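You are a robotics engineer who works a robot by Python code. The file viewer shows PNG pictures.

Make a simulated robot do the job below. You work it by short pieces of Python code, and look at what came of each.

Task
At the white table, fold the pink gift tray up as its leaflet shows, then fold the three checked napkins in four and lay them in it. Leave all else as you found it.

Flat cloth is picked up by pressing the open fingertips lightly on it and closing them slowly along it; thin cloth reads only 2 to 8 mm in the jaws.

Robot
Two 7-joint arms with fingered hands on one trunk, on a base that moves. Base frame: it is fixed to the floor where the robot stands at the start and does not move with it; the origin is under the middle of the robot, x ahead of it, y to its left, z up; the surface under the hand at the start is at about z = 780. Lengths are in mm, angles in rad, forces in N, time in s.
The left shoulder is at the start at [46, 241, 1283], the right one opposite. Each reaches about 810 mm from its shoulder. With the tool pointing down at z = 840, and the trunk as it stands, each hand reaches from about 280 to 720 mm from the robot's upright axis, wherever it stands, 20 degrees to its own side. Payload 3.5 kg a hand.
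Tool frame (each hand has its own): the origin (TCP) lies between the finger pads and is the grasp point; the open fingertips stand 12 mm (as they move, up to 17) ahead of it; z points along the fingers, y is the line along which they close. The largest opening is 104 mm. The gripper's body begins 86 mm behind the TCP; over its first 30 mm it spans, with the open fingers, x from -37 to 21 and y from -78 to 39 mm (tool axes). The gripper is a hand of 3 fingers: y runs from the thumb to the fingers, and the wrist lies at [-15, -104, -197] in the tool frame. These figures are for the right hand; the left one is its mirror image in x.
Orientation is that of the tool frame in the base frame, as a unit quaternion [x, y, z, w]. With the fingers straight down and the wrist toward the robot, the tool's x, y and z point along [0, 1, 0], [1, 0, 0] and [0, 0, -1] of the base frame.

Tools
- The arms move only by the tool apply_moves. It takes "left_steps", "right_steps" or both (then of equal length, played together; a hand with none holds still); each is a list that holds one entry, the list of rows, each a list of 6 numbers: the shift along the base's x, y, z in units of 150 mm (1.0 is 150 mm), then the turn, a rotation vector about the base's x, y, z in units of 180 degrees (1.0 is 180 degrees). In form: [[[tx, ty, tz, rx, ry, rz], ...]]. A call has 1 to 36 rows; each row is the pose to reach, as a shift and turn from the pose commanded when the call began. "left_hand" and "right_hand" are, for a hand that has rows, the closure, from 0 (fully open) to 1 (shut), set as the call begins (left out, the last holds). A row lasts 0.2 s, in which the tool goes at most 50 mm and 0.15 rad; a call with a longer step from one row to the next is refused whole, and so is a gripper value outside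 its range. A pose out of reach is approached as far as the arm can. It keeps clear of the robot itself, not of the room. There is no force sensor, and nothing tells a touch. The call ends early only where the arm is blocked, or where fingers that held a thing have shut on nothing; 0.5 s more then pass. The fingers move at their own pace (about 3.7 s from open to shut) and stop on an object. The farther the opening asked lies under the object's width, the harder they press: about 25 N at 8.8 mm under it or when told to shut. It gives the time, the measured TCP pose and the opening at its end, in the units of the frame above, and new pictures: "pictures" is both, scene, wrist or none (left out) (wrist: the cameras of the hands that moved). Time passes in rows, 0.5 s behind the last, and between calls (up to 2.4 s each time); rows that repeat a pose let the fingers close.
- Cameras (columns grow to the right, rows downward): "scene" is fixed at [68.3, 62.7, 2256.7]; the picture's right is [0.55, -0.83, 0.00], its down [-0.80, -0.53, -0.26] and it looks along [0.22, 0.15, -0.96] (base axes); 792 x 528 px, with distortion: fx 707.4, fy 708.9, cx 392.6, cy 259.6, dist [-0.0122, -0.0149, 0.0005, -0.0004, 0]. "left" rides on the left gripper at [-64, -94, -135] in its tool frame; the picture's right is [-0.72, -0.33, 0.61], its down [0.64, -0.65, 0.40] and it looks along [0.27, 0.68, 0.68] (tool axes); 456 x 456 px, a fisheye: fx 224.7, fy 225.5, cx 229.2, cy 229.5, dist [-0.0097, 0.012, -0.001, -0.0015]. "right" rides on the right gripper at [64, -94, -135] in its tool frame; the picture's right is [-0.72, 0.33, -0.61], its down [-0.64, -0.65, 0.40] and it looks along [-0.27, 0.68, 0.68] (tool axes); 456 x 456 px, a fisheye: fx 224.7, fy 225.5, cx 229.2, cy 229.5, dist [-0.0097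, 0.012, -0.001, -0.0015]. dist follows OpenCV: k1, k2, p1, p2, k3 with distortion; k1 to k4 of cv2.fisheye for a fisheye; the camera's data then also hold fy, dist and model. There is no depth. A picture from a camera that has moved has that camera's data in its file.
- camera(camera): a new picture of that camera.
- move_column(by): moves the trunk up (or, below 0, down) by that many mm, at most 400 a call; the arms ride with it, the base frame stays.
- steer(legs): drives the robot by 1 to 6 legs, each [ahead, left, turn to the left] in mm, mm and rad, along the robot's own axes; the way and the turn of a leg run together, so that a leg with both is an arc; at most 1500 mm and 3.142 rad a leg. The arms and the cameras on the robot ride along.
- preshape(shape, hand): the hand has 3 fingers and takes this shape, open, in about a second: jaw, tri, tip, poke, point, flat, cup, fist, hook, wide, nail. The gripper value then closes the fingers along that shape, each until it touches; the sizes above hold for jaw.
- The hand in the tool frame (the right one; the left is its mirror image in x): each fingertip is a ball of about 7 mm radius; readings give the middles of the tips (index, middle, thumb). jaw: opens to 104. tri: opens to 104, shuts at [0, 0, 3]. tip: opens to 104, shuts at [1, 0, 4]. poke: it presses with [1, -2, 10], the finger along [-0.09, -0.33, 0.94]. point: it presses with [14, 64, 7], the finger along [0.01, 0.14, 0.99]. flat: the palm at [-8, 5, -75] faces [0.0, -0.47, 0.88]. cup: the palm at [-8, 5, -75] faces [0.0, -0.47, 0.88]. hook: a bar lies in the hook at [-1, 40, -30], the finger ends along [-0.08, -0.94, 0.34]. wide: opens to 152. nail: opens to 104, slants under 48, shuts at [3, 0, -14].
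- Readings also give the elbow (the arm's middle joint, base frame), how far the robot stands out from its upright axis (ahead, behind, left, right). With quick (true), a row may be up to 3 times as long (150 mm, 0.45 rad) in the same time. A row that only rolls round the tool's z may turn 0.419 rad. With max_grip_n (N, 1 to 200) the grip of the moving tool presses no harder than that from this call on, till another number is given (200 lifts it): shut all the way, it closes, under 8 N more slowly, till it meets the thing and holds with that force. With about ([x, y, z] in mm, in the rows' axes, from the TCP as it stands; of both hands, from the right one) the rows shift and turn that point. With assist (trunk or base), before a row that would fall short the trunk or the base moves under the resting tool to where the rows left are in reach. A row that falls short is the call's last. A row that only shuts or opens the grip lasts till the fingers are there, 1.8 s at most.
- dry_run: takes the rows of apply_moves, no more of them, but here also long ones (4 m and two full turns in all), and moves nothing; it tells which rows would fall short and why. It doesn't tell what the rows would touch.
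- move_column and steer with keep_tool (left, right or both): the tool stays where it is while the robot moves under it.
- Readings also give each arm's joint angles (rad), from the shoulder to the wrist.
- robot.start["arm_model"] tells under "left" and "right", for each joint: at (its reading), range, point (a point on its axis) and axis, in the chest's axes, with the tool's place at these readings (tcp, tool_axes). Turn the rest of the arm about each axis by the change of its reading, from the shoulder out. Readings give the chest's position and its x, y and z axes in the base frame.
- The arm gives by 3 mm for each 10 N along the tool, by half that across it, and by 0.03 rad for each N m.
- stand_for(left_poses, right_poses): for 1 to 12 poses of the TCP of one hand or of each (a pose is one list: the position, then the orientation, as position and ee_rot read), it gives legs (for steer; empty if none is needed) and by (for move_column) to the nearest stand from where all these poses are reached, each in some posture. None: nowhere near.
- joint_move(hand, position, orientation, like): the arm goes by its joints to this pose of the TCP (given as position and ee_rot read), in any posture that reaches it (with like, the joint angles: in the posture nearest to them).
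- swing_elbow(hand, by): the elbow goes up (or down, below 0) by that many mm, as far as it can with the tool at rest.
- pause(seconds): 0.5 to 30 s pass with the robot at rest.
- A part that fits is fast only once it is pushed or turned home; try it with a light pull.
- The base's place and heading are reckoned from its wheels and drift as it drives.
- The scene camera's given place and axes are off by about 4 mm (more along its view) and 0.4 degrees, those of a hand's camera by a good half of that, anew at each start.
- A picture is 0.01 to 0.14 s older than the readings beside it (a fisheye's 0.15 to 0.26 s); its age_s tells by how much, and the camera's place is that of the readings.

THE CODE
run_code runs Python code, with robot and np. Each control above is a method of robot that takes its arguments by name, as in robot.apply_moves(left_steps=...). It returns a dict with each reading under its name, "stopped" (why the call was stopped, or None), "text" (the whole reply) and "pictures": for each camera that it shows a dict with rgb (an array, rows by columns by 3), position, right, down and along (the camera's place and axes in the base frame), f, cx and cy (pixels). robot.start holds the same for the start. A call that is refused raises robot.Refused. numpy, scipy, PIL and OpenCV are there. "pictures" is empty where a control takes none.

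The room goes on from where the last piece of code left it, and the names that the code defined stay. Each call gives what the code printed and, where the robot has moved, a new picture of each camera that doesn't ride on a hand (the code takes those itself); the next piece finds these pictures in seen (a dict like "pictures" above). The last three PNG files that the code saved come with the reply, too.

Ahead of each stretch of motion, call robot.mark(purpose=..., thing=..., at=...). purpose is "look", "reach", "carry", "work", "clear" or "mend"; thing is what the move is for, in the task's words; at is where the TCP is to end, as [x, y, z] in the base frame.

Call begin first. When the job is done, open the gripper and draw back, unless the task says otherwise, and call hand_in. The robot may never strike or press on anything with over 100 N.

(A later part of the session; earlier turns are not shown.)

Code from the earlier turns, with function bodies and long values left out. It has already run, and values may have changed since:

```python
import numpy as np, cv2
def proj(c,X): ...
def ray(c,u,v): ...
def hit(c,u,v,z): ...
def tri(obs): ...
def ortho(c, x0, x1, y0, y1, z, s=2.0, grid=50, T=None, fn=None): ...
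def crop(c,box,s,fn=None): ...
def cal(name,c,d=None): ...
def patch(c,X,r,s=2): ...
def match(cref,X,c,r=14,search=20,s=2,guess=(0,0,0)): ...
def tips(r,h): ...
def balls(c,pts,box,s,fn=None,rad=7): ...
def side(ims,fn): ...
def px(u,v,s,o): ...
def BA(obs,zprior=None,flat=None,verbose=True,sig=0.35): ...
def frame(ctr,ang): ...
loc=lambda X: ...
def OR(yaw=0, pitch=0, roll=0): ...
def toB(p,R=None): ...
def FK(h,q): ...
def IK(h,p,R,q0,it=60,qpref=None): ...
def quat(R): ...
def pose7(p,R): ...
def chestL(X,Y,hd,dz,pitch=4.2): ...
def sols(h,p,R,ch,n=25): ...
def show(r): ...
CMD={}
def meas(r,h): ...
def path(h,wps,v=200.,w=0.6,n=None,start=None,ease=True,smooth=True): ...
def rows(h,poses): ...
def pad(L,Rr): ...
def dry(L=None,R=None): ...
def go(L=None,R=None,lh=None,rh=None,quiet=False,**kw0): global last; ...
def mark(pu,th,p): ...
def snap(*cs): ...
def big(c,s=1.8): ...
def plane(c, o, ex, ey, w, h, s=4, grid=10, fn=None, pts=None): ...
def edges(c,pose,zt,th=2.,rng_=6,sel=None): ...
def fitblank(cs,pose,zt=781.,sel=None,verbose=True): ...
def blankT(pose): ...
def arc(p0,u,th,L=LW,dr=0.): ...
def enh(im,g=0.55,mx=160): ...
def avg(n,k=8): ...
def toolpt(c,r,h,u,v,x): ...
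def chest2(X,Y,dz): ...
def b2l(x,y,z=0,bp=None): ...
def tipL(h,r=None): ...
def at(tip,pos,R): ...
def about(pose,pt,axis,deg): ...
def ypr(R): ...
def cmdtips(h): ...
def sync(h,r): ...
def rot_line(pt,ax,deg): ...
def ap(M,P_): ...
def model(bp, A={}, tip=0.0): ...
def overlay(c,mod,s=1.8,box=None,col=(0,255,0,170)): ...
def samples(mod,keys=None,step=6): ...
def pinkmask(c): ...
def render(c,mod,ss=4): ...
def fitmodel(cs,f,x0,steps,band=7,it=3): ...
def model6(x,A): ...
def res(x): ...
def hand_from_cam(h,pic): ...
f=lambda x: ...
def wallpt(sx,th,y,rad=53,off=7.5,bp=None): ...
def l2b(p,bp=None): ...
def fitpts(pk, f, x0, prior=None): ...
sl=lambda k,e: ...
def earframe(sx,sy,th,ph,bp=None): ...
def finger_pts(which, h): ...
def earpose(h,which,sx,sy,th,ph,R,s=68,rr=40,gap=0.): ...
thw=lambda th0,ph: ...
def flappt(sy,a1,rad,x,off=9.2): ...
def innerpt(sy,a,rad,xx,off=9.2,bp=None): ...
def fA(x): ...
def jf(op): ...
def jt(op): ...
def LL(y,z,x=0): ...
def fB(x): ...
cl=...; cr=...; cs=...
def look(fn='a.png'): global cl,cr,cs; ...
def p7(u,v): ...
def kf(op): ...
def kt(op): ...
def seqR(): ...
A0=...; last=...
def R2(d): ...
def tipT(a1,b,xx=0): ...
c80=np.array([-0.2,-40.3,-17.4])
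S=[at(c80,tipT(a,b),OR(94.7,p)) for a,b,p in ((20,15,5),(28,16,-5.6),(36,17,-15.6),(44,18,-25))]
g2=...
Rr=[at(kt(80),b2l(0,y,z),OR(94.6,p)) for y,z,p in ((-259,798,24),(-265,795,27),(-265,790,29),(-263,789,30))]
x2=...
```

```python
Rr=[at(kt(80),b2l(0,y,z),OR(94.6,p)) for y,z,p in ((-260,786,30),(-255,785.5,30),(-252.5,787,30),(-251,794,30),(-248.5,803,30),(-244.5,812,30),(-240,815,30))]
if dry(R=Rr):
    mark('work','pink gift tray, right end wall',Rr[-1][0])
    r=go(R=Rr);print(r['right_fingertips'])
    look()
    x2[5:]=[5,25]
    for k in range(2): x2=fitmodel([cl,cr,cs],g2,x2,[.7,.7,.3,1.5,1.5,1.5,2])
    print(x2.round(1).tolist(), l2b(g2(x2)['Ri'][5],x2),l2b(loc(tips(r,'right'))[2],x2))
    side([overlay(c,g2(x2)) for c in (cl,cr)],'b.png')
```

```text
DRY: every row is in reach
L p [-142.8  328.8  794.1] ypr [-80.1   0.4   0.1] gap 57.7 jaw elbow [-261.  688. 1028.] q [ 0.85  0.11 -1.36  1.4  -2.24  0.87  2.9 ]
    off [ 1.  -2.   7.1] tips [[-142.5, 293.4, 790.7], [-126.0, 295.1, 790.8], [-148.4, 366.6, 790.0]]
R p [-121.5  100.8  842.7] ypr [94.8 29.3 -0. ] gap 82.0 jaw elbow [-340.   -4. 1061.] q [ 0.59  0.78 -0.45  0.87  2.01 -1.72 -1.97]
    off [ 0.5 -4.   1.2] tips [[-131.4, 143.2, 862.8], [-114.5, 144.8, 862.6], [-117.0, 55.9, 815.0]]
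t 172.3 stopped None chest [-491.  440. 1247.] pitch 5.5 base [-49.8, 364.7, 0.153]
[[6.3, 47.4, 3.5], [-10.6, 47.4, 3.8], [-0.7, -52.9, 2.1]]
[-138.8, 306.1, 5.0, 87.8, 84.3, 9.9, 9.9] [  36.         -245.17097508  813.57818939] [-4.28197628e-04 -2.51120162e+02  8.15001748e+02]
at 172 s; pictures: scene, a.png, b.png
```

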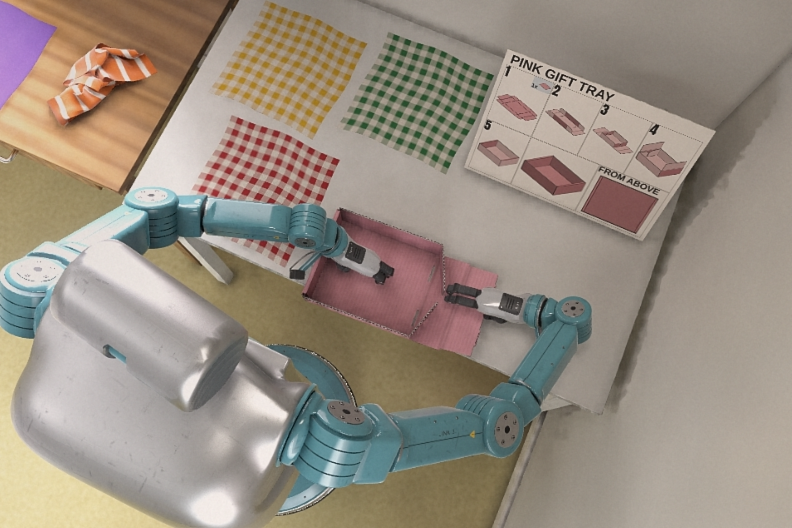

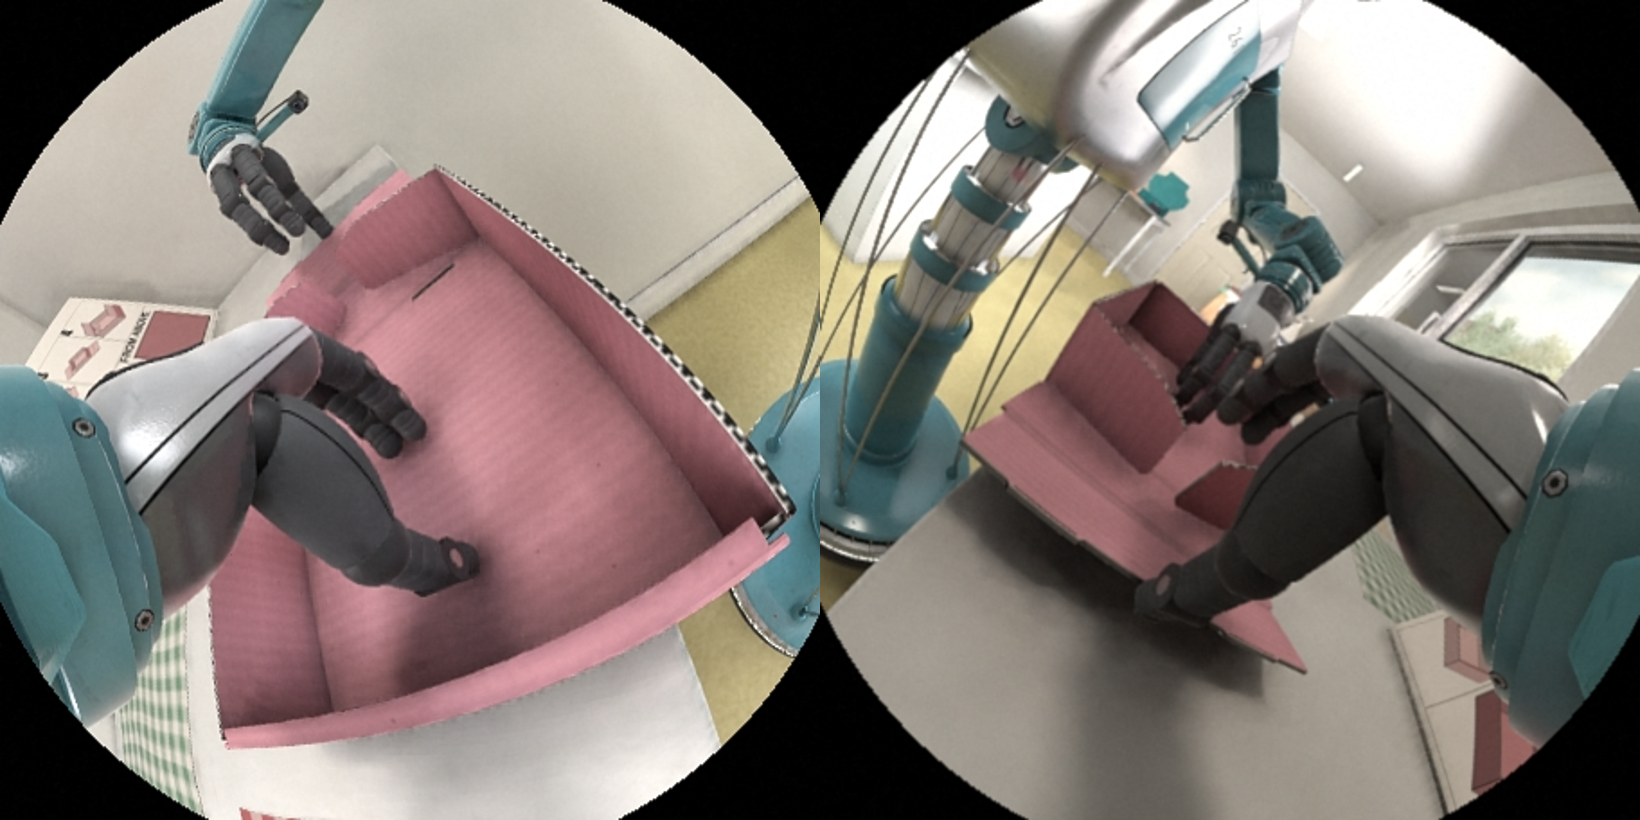

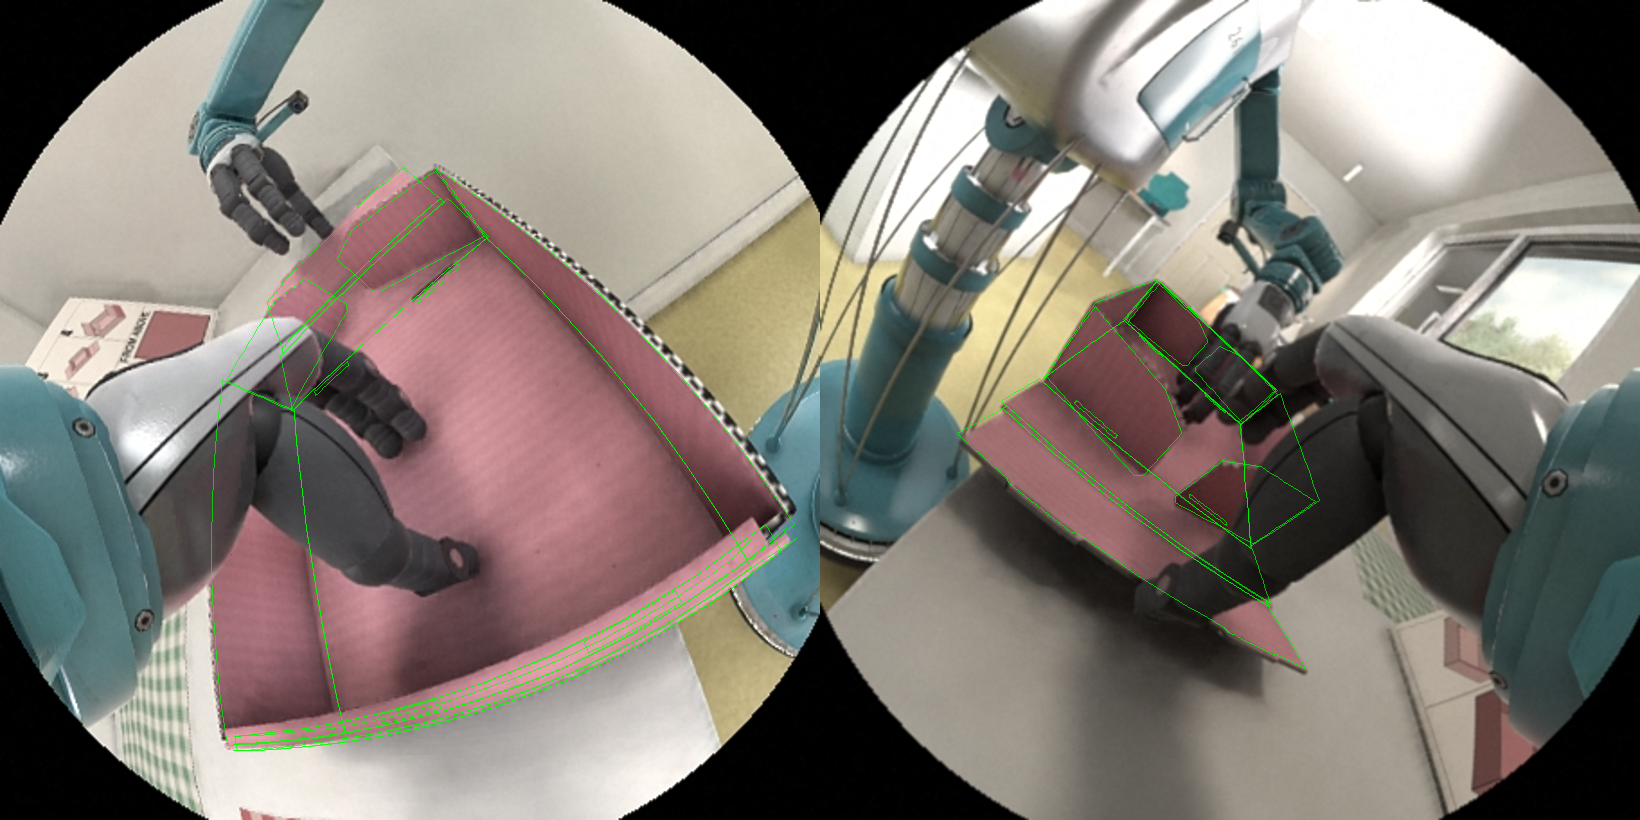

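```python
BP=x2[:3].copy()
def padpt(o,s):
    # point on the inner side of the right thumb, s mm up from the ball, in tool axes
    sl=np.radians(np.interp(o,[25,45,60,80],[18,13,9,3]));b=kt(o);rad=np.interp(s,[0,20,32],[7,8.5,9.5])
    return b+np.array([0,-s*np.sin(sl)+rad*np.cos(sl),-s*np.cos(sl)-rad*np.sin(sl)])
seq=[(13.5,13.5,74.4),(17,19,68.8),(18,27,63.2),(18,36,57.6),(18,45,52)]
Rr=[]
for a,b,o in seq:
    Tl=l2b(tipT(a,b));Rr.append(at(kt(o),b2l(0,Tl[1]-3,Tl[2]+0.5),OR(95,30)))
Tq=tipT(18,48)
for s,p,o in ((3,29,46.4),(10,26,40.8),(17,21,35.2),(24,14,35),(30,7,35),(32,1,35)):
    Rr.append(at(padpt(o,s),Tq,OR(95,p)))
oo=[q[2] for q in seq]+[46.4,40.8,35,35,35,35]
print([(l2b(p+Q@kt(o))[1:].round(0).tolist(),l2b(p+Q@kf(o))[1:].round(0).tolist()) for (p,Q),o in zip(Rr,oo)])
def resync():
    global last
    print('STOPPED: both commanded poses were reset')
if dry(R=Rr):
    mark('work','pink gift tray, right end wall',Rr[-1][0])
    try: r=go(R=Rr,rh=1-35/104)
    except RuntimeError: r=last;resync()
    print(r['right_fingertips'])
    look()
    x2[5:]=[12,52]
    for k in range(2): x2=fitmodel([cl,cr,cs],g2,x2,[.7,.7,.3,1.5,1.5,1.5,2])
    print(x2.round(1).tolist(), l2b(g2(x2)['Ri'][5],x2),[l2b(q,x2).round(1) for q in loc(tips(r,'right'))])
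    side([overlay(c,g2(x2)) for c in (cl,cr)],'b.png')
```

```text
[([-244.0, 826.0], [-166.0, 870.0]), ([-238.0, 838.0], [-165.0, 879.0]), ([-231.0, 847.0], [-163.0, 886.0]), ([-223.0, 854.0], [-160.0, 890.0]), ([-214.0, 860.0], [-156.0, 892.0]), ([-212.0, 854.0], [-158.0, 882.0]), ([-208.0, 848.0], [-157.0, 872.0]), ([-205.0, 842.0], [-158.0, 859.0]), ([-204.0, 835.0], [-156.0, 846.0]), ([-206.0, 829.0], [-156.0, 834.0]), ([-208.0, 827.0], [-158.0, 827.0])]
DRY: every row is in reach
L p [-142.9  329.   794.2] ypr [-80.1   0.4   0.1] gap 57.5 jaw elbow [-261.  688. 1028.] q [ 0.85  0.11 -1.36  1.4  -2.24  0.87  2.9 ]
    off [ 0.9 -1.8  7.2] tips [[-142.6, 293.6, 790.8], [-126.1, 295.4, 790.9], [-148.5, 366.9, 790.1]]
R p [-123.6  122.9  832.8] ypr [95.2  0.9 -0.3] gap 35.1 jaw elbow [-370.  -33. 1077.] q [ 0.5   0.93 -0.58  1.49  1.66 -1.36 -1.51]
    off [-0.5 -0.7  2.1] tips [[-131.8, 147.1, 829.5], [-114.9, 146.5, 831.2], [-121.9, 97.1, 829.7]]
t 175.0 stopped None chest [-491.  440. 1247.] pitch 5.5 base [-49.9, 364.8, 0.153]
[[6.0, 24.8, 3.6], [-10.8, 22.7, 2.0], [0.6, -25.9, 2.7]]
[-139.8, 306.2, 4.9, 88.8, 85.8, -12.4, 50.6] [  36.         -235.07947905  806.0915868 ] [array([  -5.8, -159.2,  829.5]), array([  11. , -161.3,  831.2]), array([-2.000e-01, -2.099e+02,  8.297e+02])]
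at 175 s; pictures: scene, a.png, b.png
```

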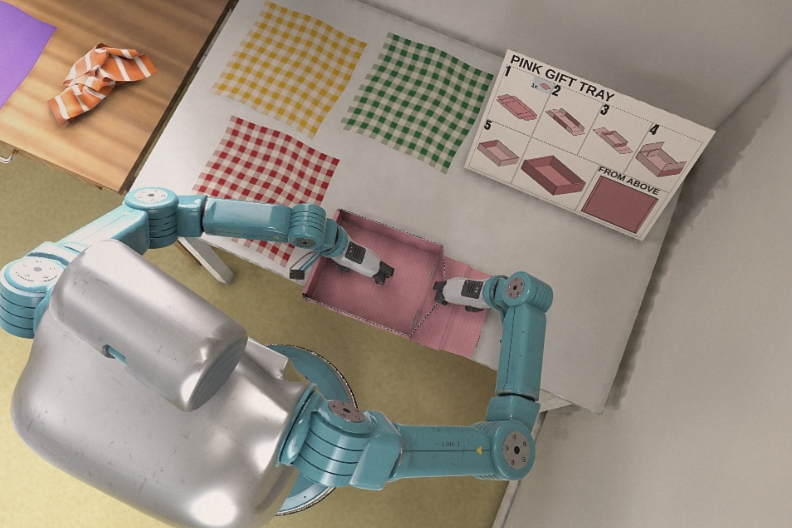

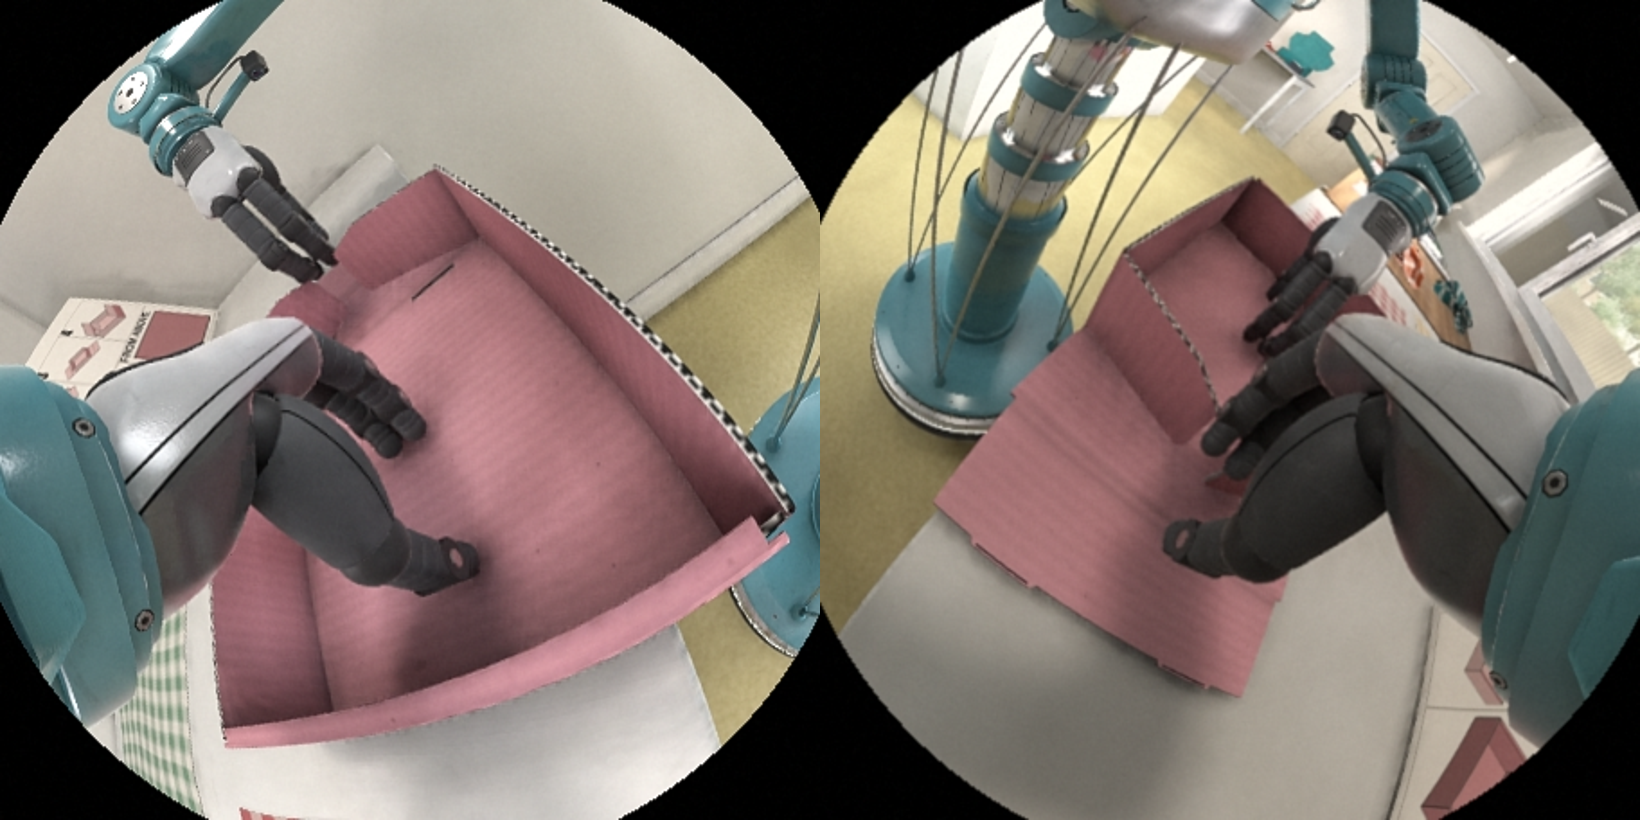

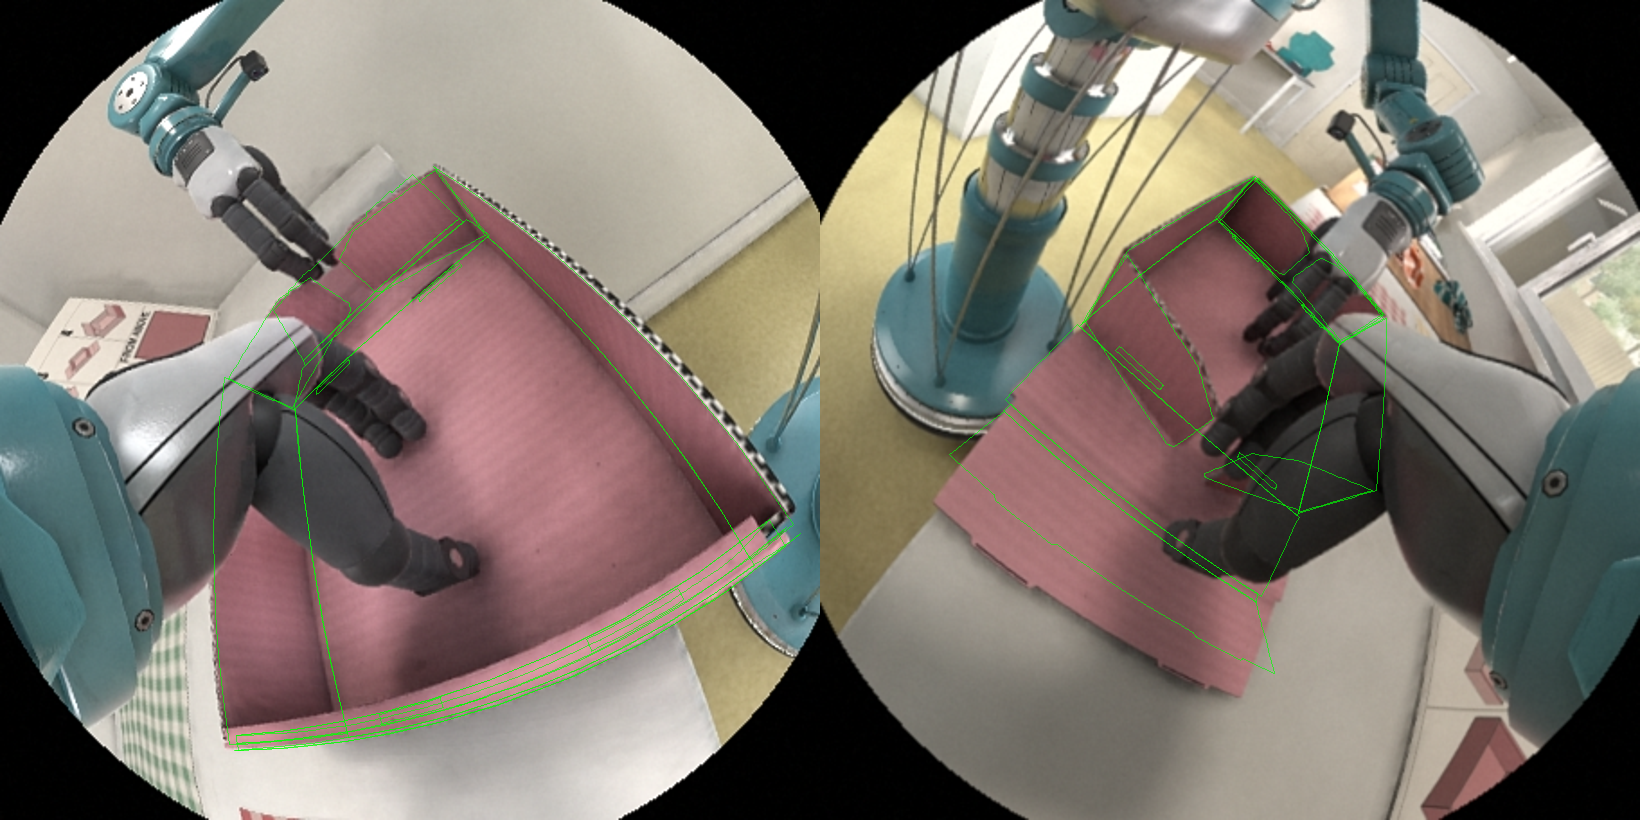

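```python
x2[5:]=[1,1]
for k in range(2): x2=fitmodel([cl,cr,cs],g2,x2,[.7,.7,.3,1.5,1.5,1.5,2])
print(x2.round(1).tolist())
BP=x2[:3].copy()
R1=path('right',[at(kf(35),b2l(-50,-154,826),OR(94,10)),at(kf(35),b2l(-92,-138,822),OR(93,16)),at(kf(35),b2l(-98,-127,822),OR(93,17))],v=90,w=.4)
R1b=[at(kf(35),b2l(xx,y,822),OR(yw,17)) for xx,y,yw in ((-98.5,-121,93),(-102,-117,92),(-106.5,-113,91),(-111,-109.5,90),(-111.5,-109,90),(-110,-120,90),(-107,-138,90))]
if dry(R=R1+R1b):
    mark('mend','pink gift tray: turn it back so the flap corner overhangs',R1b[-3][0])
    try: r=go(R=R1+R1b)
    except RuntimeError: r=last;resync()
    look()
    x2[:3]+=[-4,2,-4]
    for k in range(2): x2=fitmodel([cl,cr,cs],g2,x2,[.7,.7,.3,1.5,1.5,1.5,2])
    print(x2.round(1).tolist())
    side([overlay(c,g2(x2)) for c in (cl,cr)],'b.png');overlay(cs,g2(x2),4.5,(280,180,530,400)).save('c.png')
```

```text
[-137.9, 306.1, 4.8, 86.9, 87.2, 3.3, -4.2]
DRY: every row is in reach
L p [-145.7  328.1  794.1] ypr [-80.1   0.4  -0.2] gap 59.6 jaw elbow [-261.  688. 1027.] q [ 0.85  0.11 -1.36  1.4  -2.24  0.87  2.91]
    off [-1.9 -2.7  7.1] tips [[-145.6, 291.6, 790.7], [-128.9, 294.4, 790.8], [-155.5, 367.4, 790.4]]
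R p [-236.1  134.3  819.5] ypr [90.2 17.2 -0.1] gap 36.0 jaw elbow [-464.  -70. 1105.] q [-0.08  1.13 -0.34  1.69  2.09 -1.11 -1.78]
    off [-0.8 -0.4  0.9] tips [[-242.4, 158.1, 822.8], [-225.9, 159.5, 822.5], [-236.6, 110.4, 809.3]]
t 178.6 stopped None chest [-492.  440. 1246.] pitch 5.5 base [-49.9, 364.8, 0.153]
[-160.8, 310.3, -6.6, 79.4, 97.7, -9.8, 20.0]
at 179 s; pictures: scene, a.png, b.png, c.png
```

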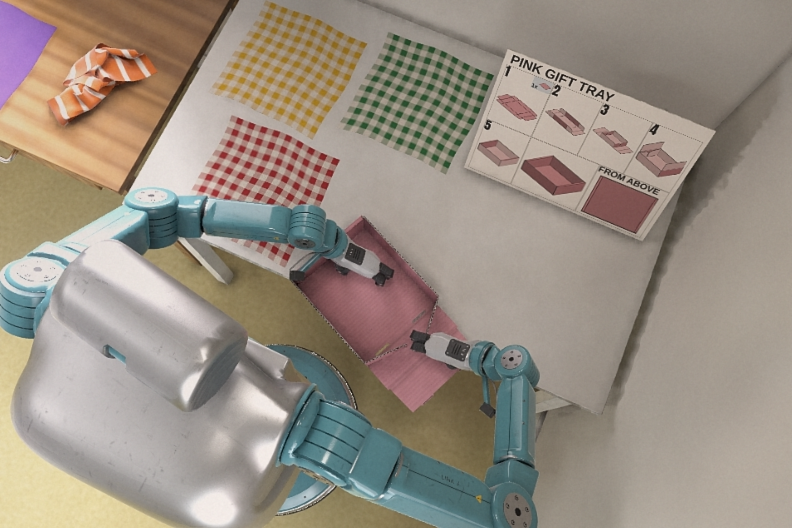

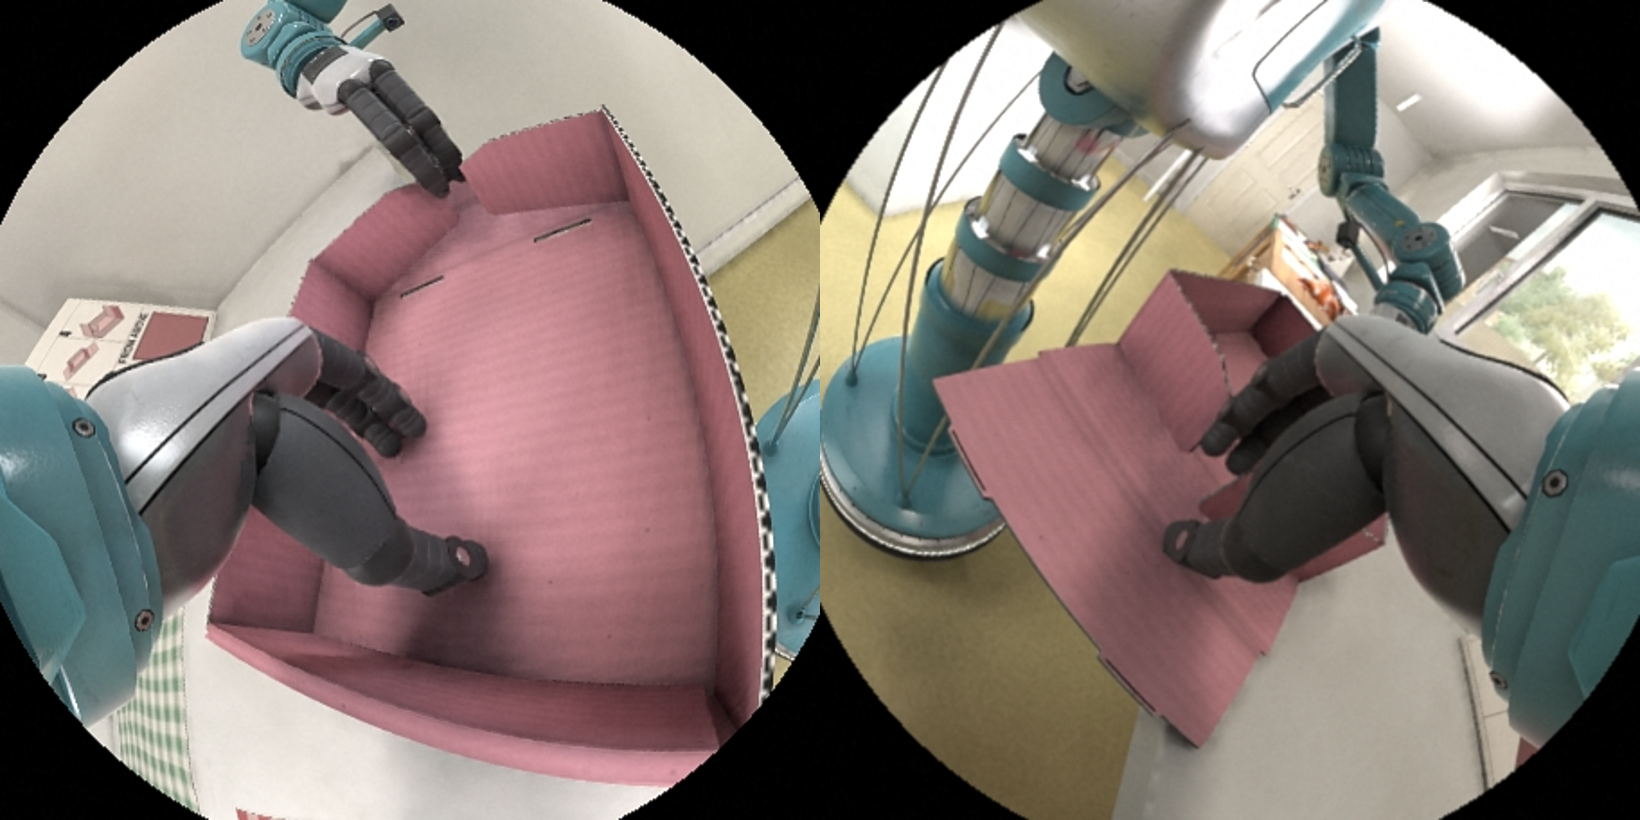

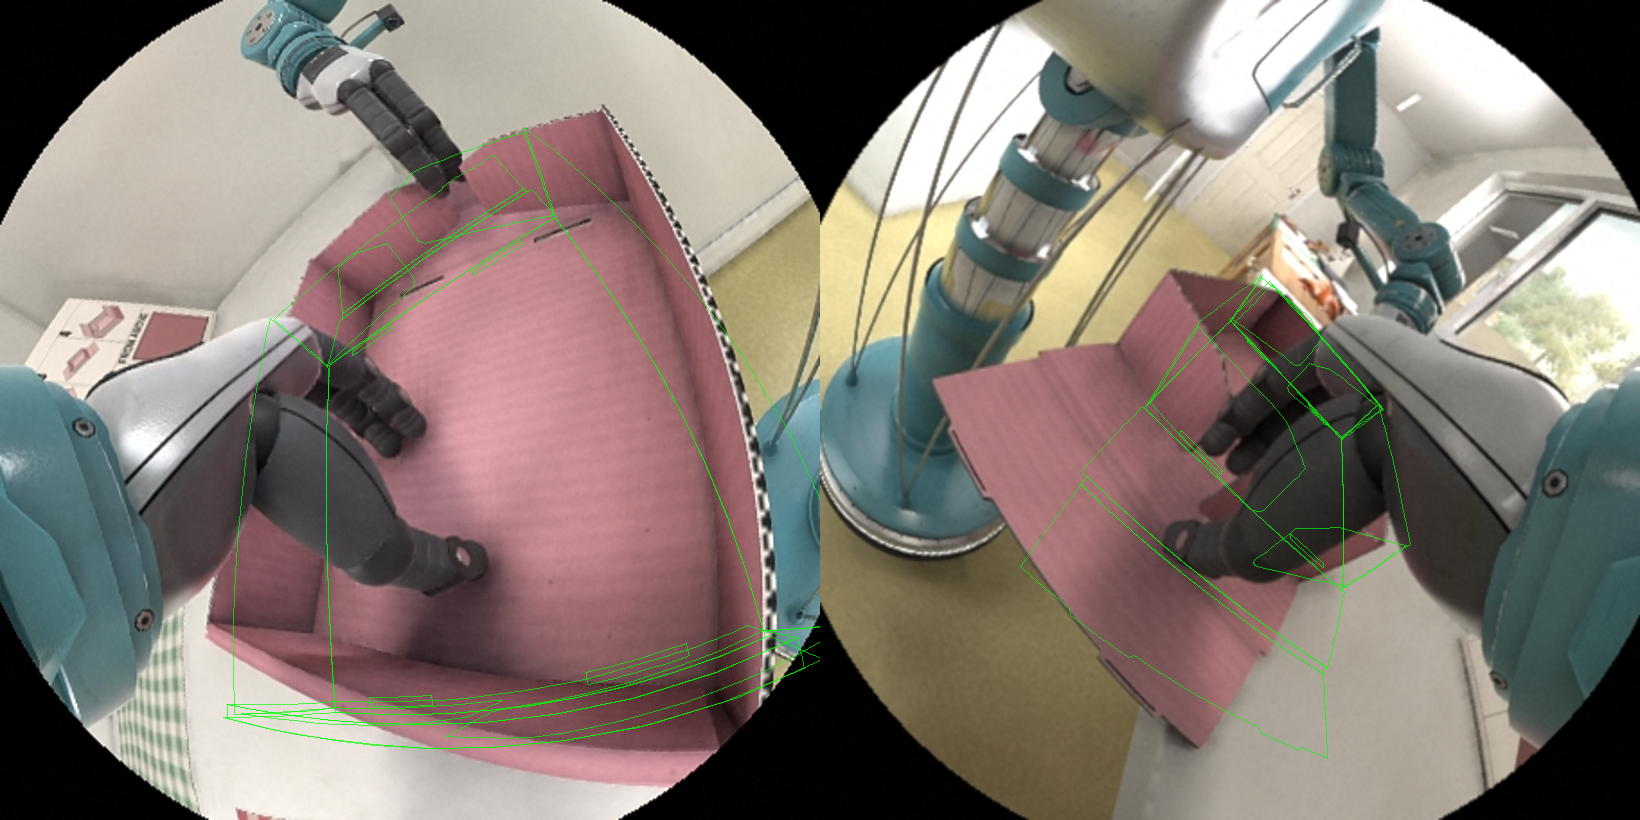

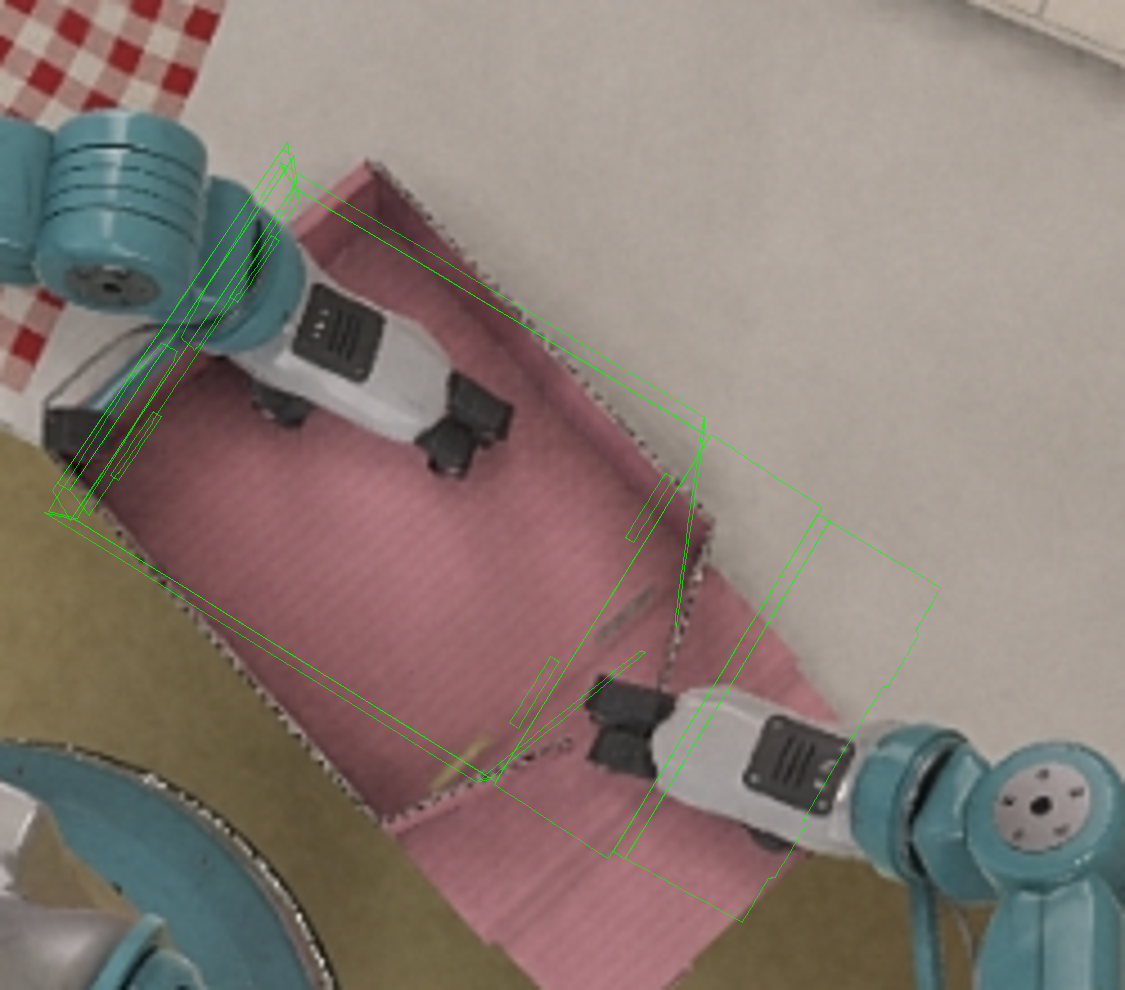

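```python
x2=np.array([-163,305,-23,87,85,1,1.])
for k in range(3): x2=fitmodel([cl,cr,cs],g2,x2,[.7,.7,.3,1.5,1.5,1.5,2])
print(x2.round(1).tolist())
side([overlay(c,g2(x2)) for c in (cl,cr)],'b.png');overlay(cs,g2(x2),4.5,(280,200,530,420)).save('c.png')
BP=x2[:3].copy()
for q in ((0,0),(0,-118),(0,-250),(-52,-111),(52,-111),(0,-54),(-96,118),(-96,-118),(96,-118)):
    p=b2l(q[0],q[1],780);print(q,p.round(0),'inside edge',round(p[0]+204.5+0.024*p[1],1))
print([l2b(q).round(1) for q in loc(tips(r,'right'))],[l2b(q).round(1) for q in loc(tips(r,'left'))])
crop(cl,(200,70,350,190),7,'a.png')
```

```text
[-175.3, 307.8, -22.6, 85.4, 86.6, 4.7, -9.4]
(0, 0) [-175.  308.  780.] inside edge 36.6
(0, -118) [-221.  199.  780.] inside edge -11.4
(0, -250) [-271.   77.  780.] inside edge -65.1
(-52, -111) [-266.  225.  780.] inside edge -56.1
(52, -111) [-170.  185.  780.] inside edge 38.9
(0, -54) [-196.  258.  780.] inside edge 14.6
(-96, 118) [-219.  454.  780.] inside edge -3.2
(-96, -118) [-309.  236.  780.] inside edge -99.2
(96, -118) [-132.  162.  780.] inside edge 76.3
[array([  -4.4, -164. ,  822.8]), array([  10.3, -156.3,  822.5]), array([  19.3, -205.8,  809.3])] [array([ 33.7,  -3.5, 790.7]), array([ 48. ,   5.5, 790.8]), array([ -4.6,  62.6, 790.4])]
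at 179 s; pictures: b.png, c.png, a.png
```

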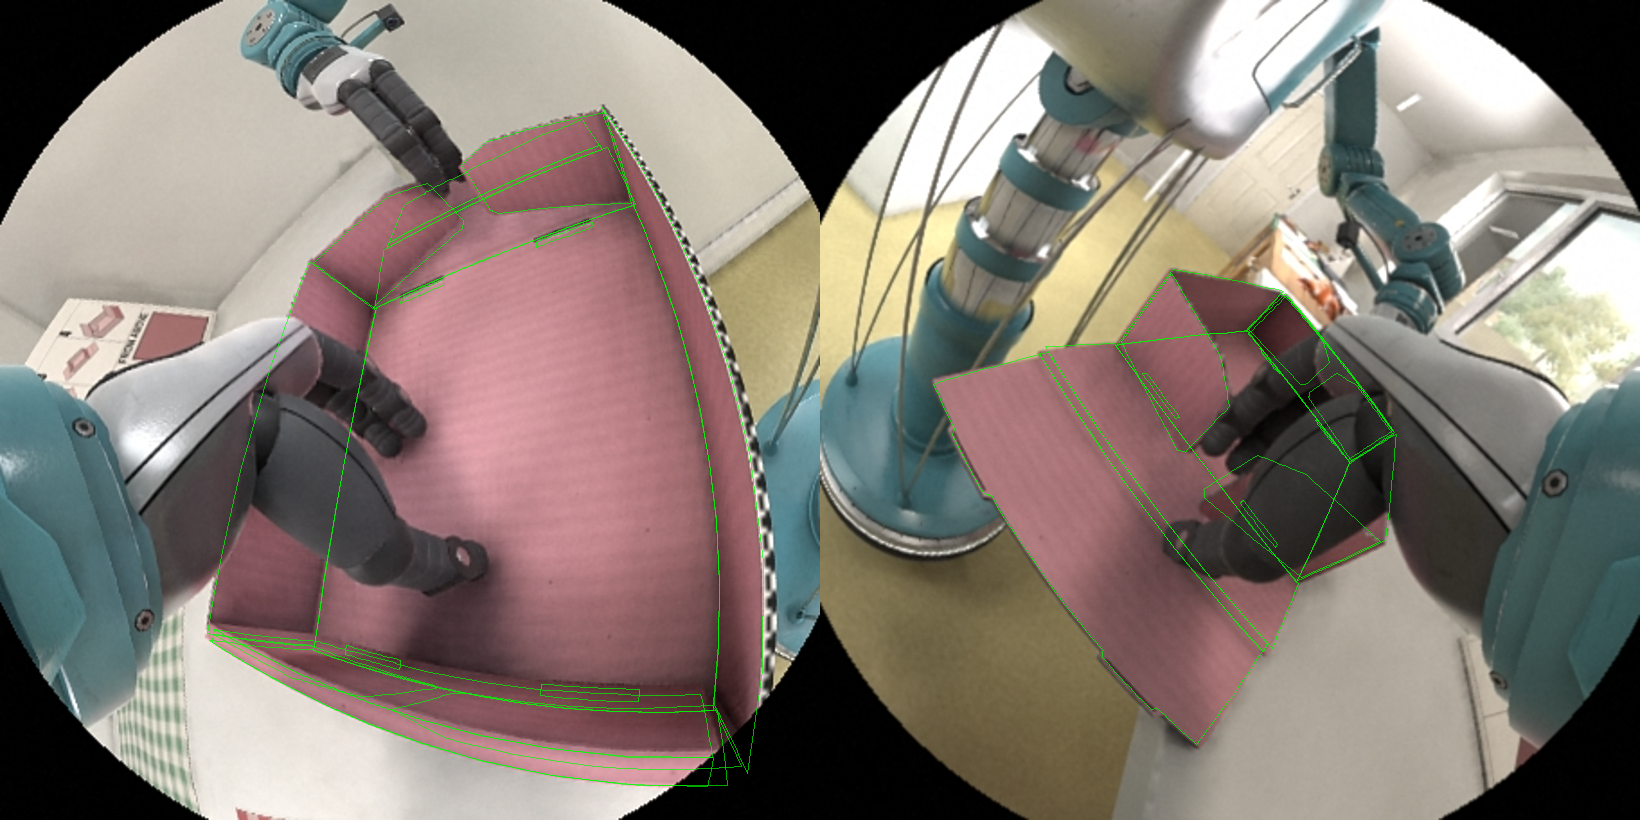

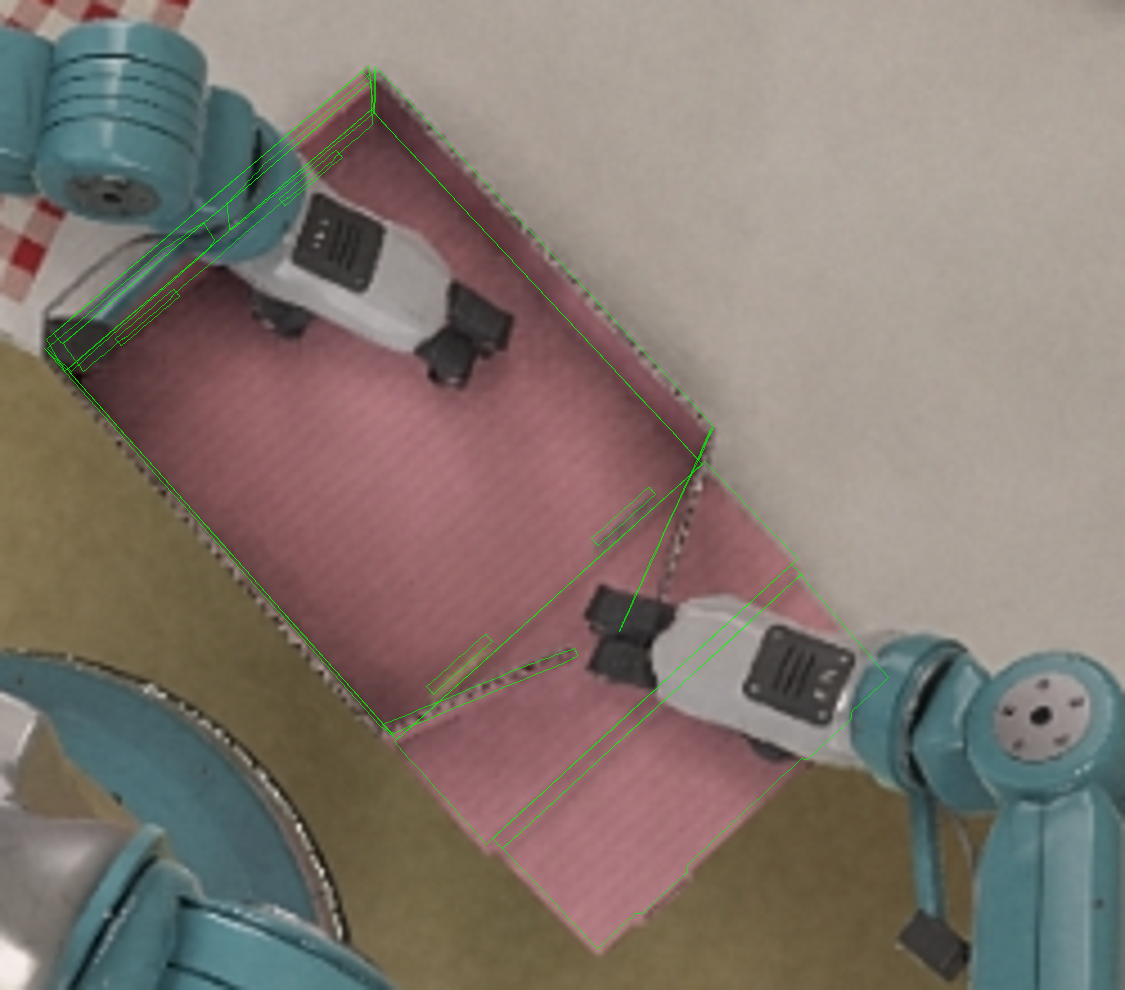

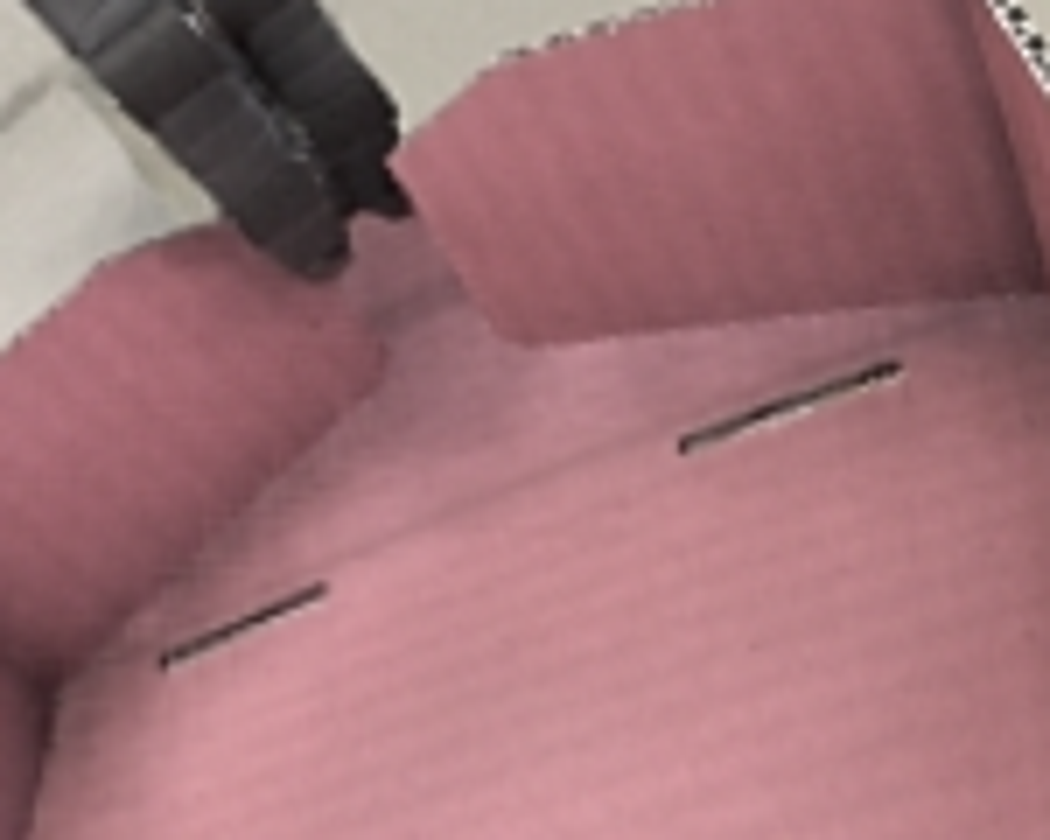

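```python
YW=90+BP[2]
p0,R0=CMD['right']
R1=path('right',[(p0+[0,-2,32],R0),at(kt(80),b2l(0,-262,822),OR(YW+8,25)),at(kt(80),b2l(0,-276,785),OR(YW,28)),at(kt(80),b2l(0,-270,762),OR(YW,28))],v=90,w=.4)
def Tt(a,b,dy=0):
    q=l2b(tipT(a,b));return b2l(2,q[1]+dy,q[2])
S=[at(kt(80),b2l(2,-243,762),OR(YW,28))]+[at(padpt(80,25),Tt(a,b),OR(YW,p)) for a,b,p in ((8,8,26),(13,13,17),(19,17,7),(27,18,-3),(35,19,-13),(43,20,-23))]
print([(l2b(p+Q@kt(80)).round(0).tolist(),l2b(p+Q@kf(80)).round(0).tolist()) for p,Q in R1+S])
if dry(R=R1+S):
    mark('reach','pink gift tray, right end wall',R1[-1][0])
    try:
        go(R=R1[:2],quiet=True)
        r=go(R=R1[2:],rh=1-80/104)
    except RuntimeError: r=last;resync()
    look()
    x2[5:]=0
    for k in range(2): x2=fitmodel([cl,cr,cs],g2,x2,[.7,.7,.3,1.5,1.5,1.5,2])
    print(x2.round(1).tolist())
    side([overlay(c,g2(x2)) for c in (cl,cr)],'b.png');side([crop(cs,(350,280,470,420),6),overlay(cs,g2(x2),6,(350,280,470,420))],'c.png')
```

```text
[([29.0, -224.0, 814.0], [-4.0, -139.0, 841.0]), ([29.0, -225.0, 832.0], [-4.0, -140.0, 859.0]), ([26.0, -230.0, 832.0], [-3.0, -144.0, 862.0]), ([16.0, -240.0, 830.0], [-7.0, -154.0, 862.0]), ([5.0, -253.0, 826.0], [-11.0, -166.0, 862.0]), ([-0.0, -262.0, 822.0], [-10.0, -176.0, 861.0]), ([1.0, -270.0, 809.0], [-4.0, -185.0, 850.0]), ([0.0, -276.0, 788.0], [2.0, -191.0, 831.0]), ([0.0, -274.0, 771.0], [3.0, -189.0, 814.0]), ([-0.0, -270.0, 762.0], [2.0, -186.0, 806.0]), ([2.0, -243.0, 762.0], [4.0, -159.0, 806.0]), ([2.0, -243.0, 781.0], [4.0, -157.0, 822.0]), ([2.0, -242.0, 797.0], [4.0, -150.0, 824.0]), ([2.0, -238.0, 814.0], [4.0, -144.0, 825.0]), ([2.0, -233.0, 831.0], [4.0, -138.0, 826.0]), ([2.0, -224.0, 848.0], [4.0, -132.0, 826.0]), ([2.0, -213.0, 863.0], [4.0, -126.0, 825.0])]
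DRY: every row is in reach
L p [-145.7  328.1  794.1] ypr [-80.1   0.4  -0.2] gap 59.6 jaw elbow [-261.  688. 1027.] q [ 0.85  0.11 -1.36  1.41 -2.24  0.88  2.91]
    off [-1.9 -2.7  7.1] tips [[-145.6, 291.6, 790.7], [-128.9, 294.4, 790.8], [-155.5, 367.4, 790.4]]
R p [-263.8   96.1  788.4] ypr [67.6 28.1  0. ] gap 81.2 jaw elbow [-535.  -53. 1090.] q [-0.49  0.99 -0.03  1.53  2.41 -1.03 -2.07]
    off [-0.1 -0.2  1.3] tips [[-252.8, 138.8, 805.5], [-237.6, 132.1, 807.2], [-279.2, 58.9, 762.9]]
t 181.5 stopped None chest [-492.  440. 1246.] pitch 5.6 base [-49.8, 364.8, 0.153]
[-176.5, 308.4, -22.6, 86.8, 85.6, 2.3, -1.5]
at 181 s; pictures: scene, a.png, b.png, c.png
```

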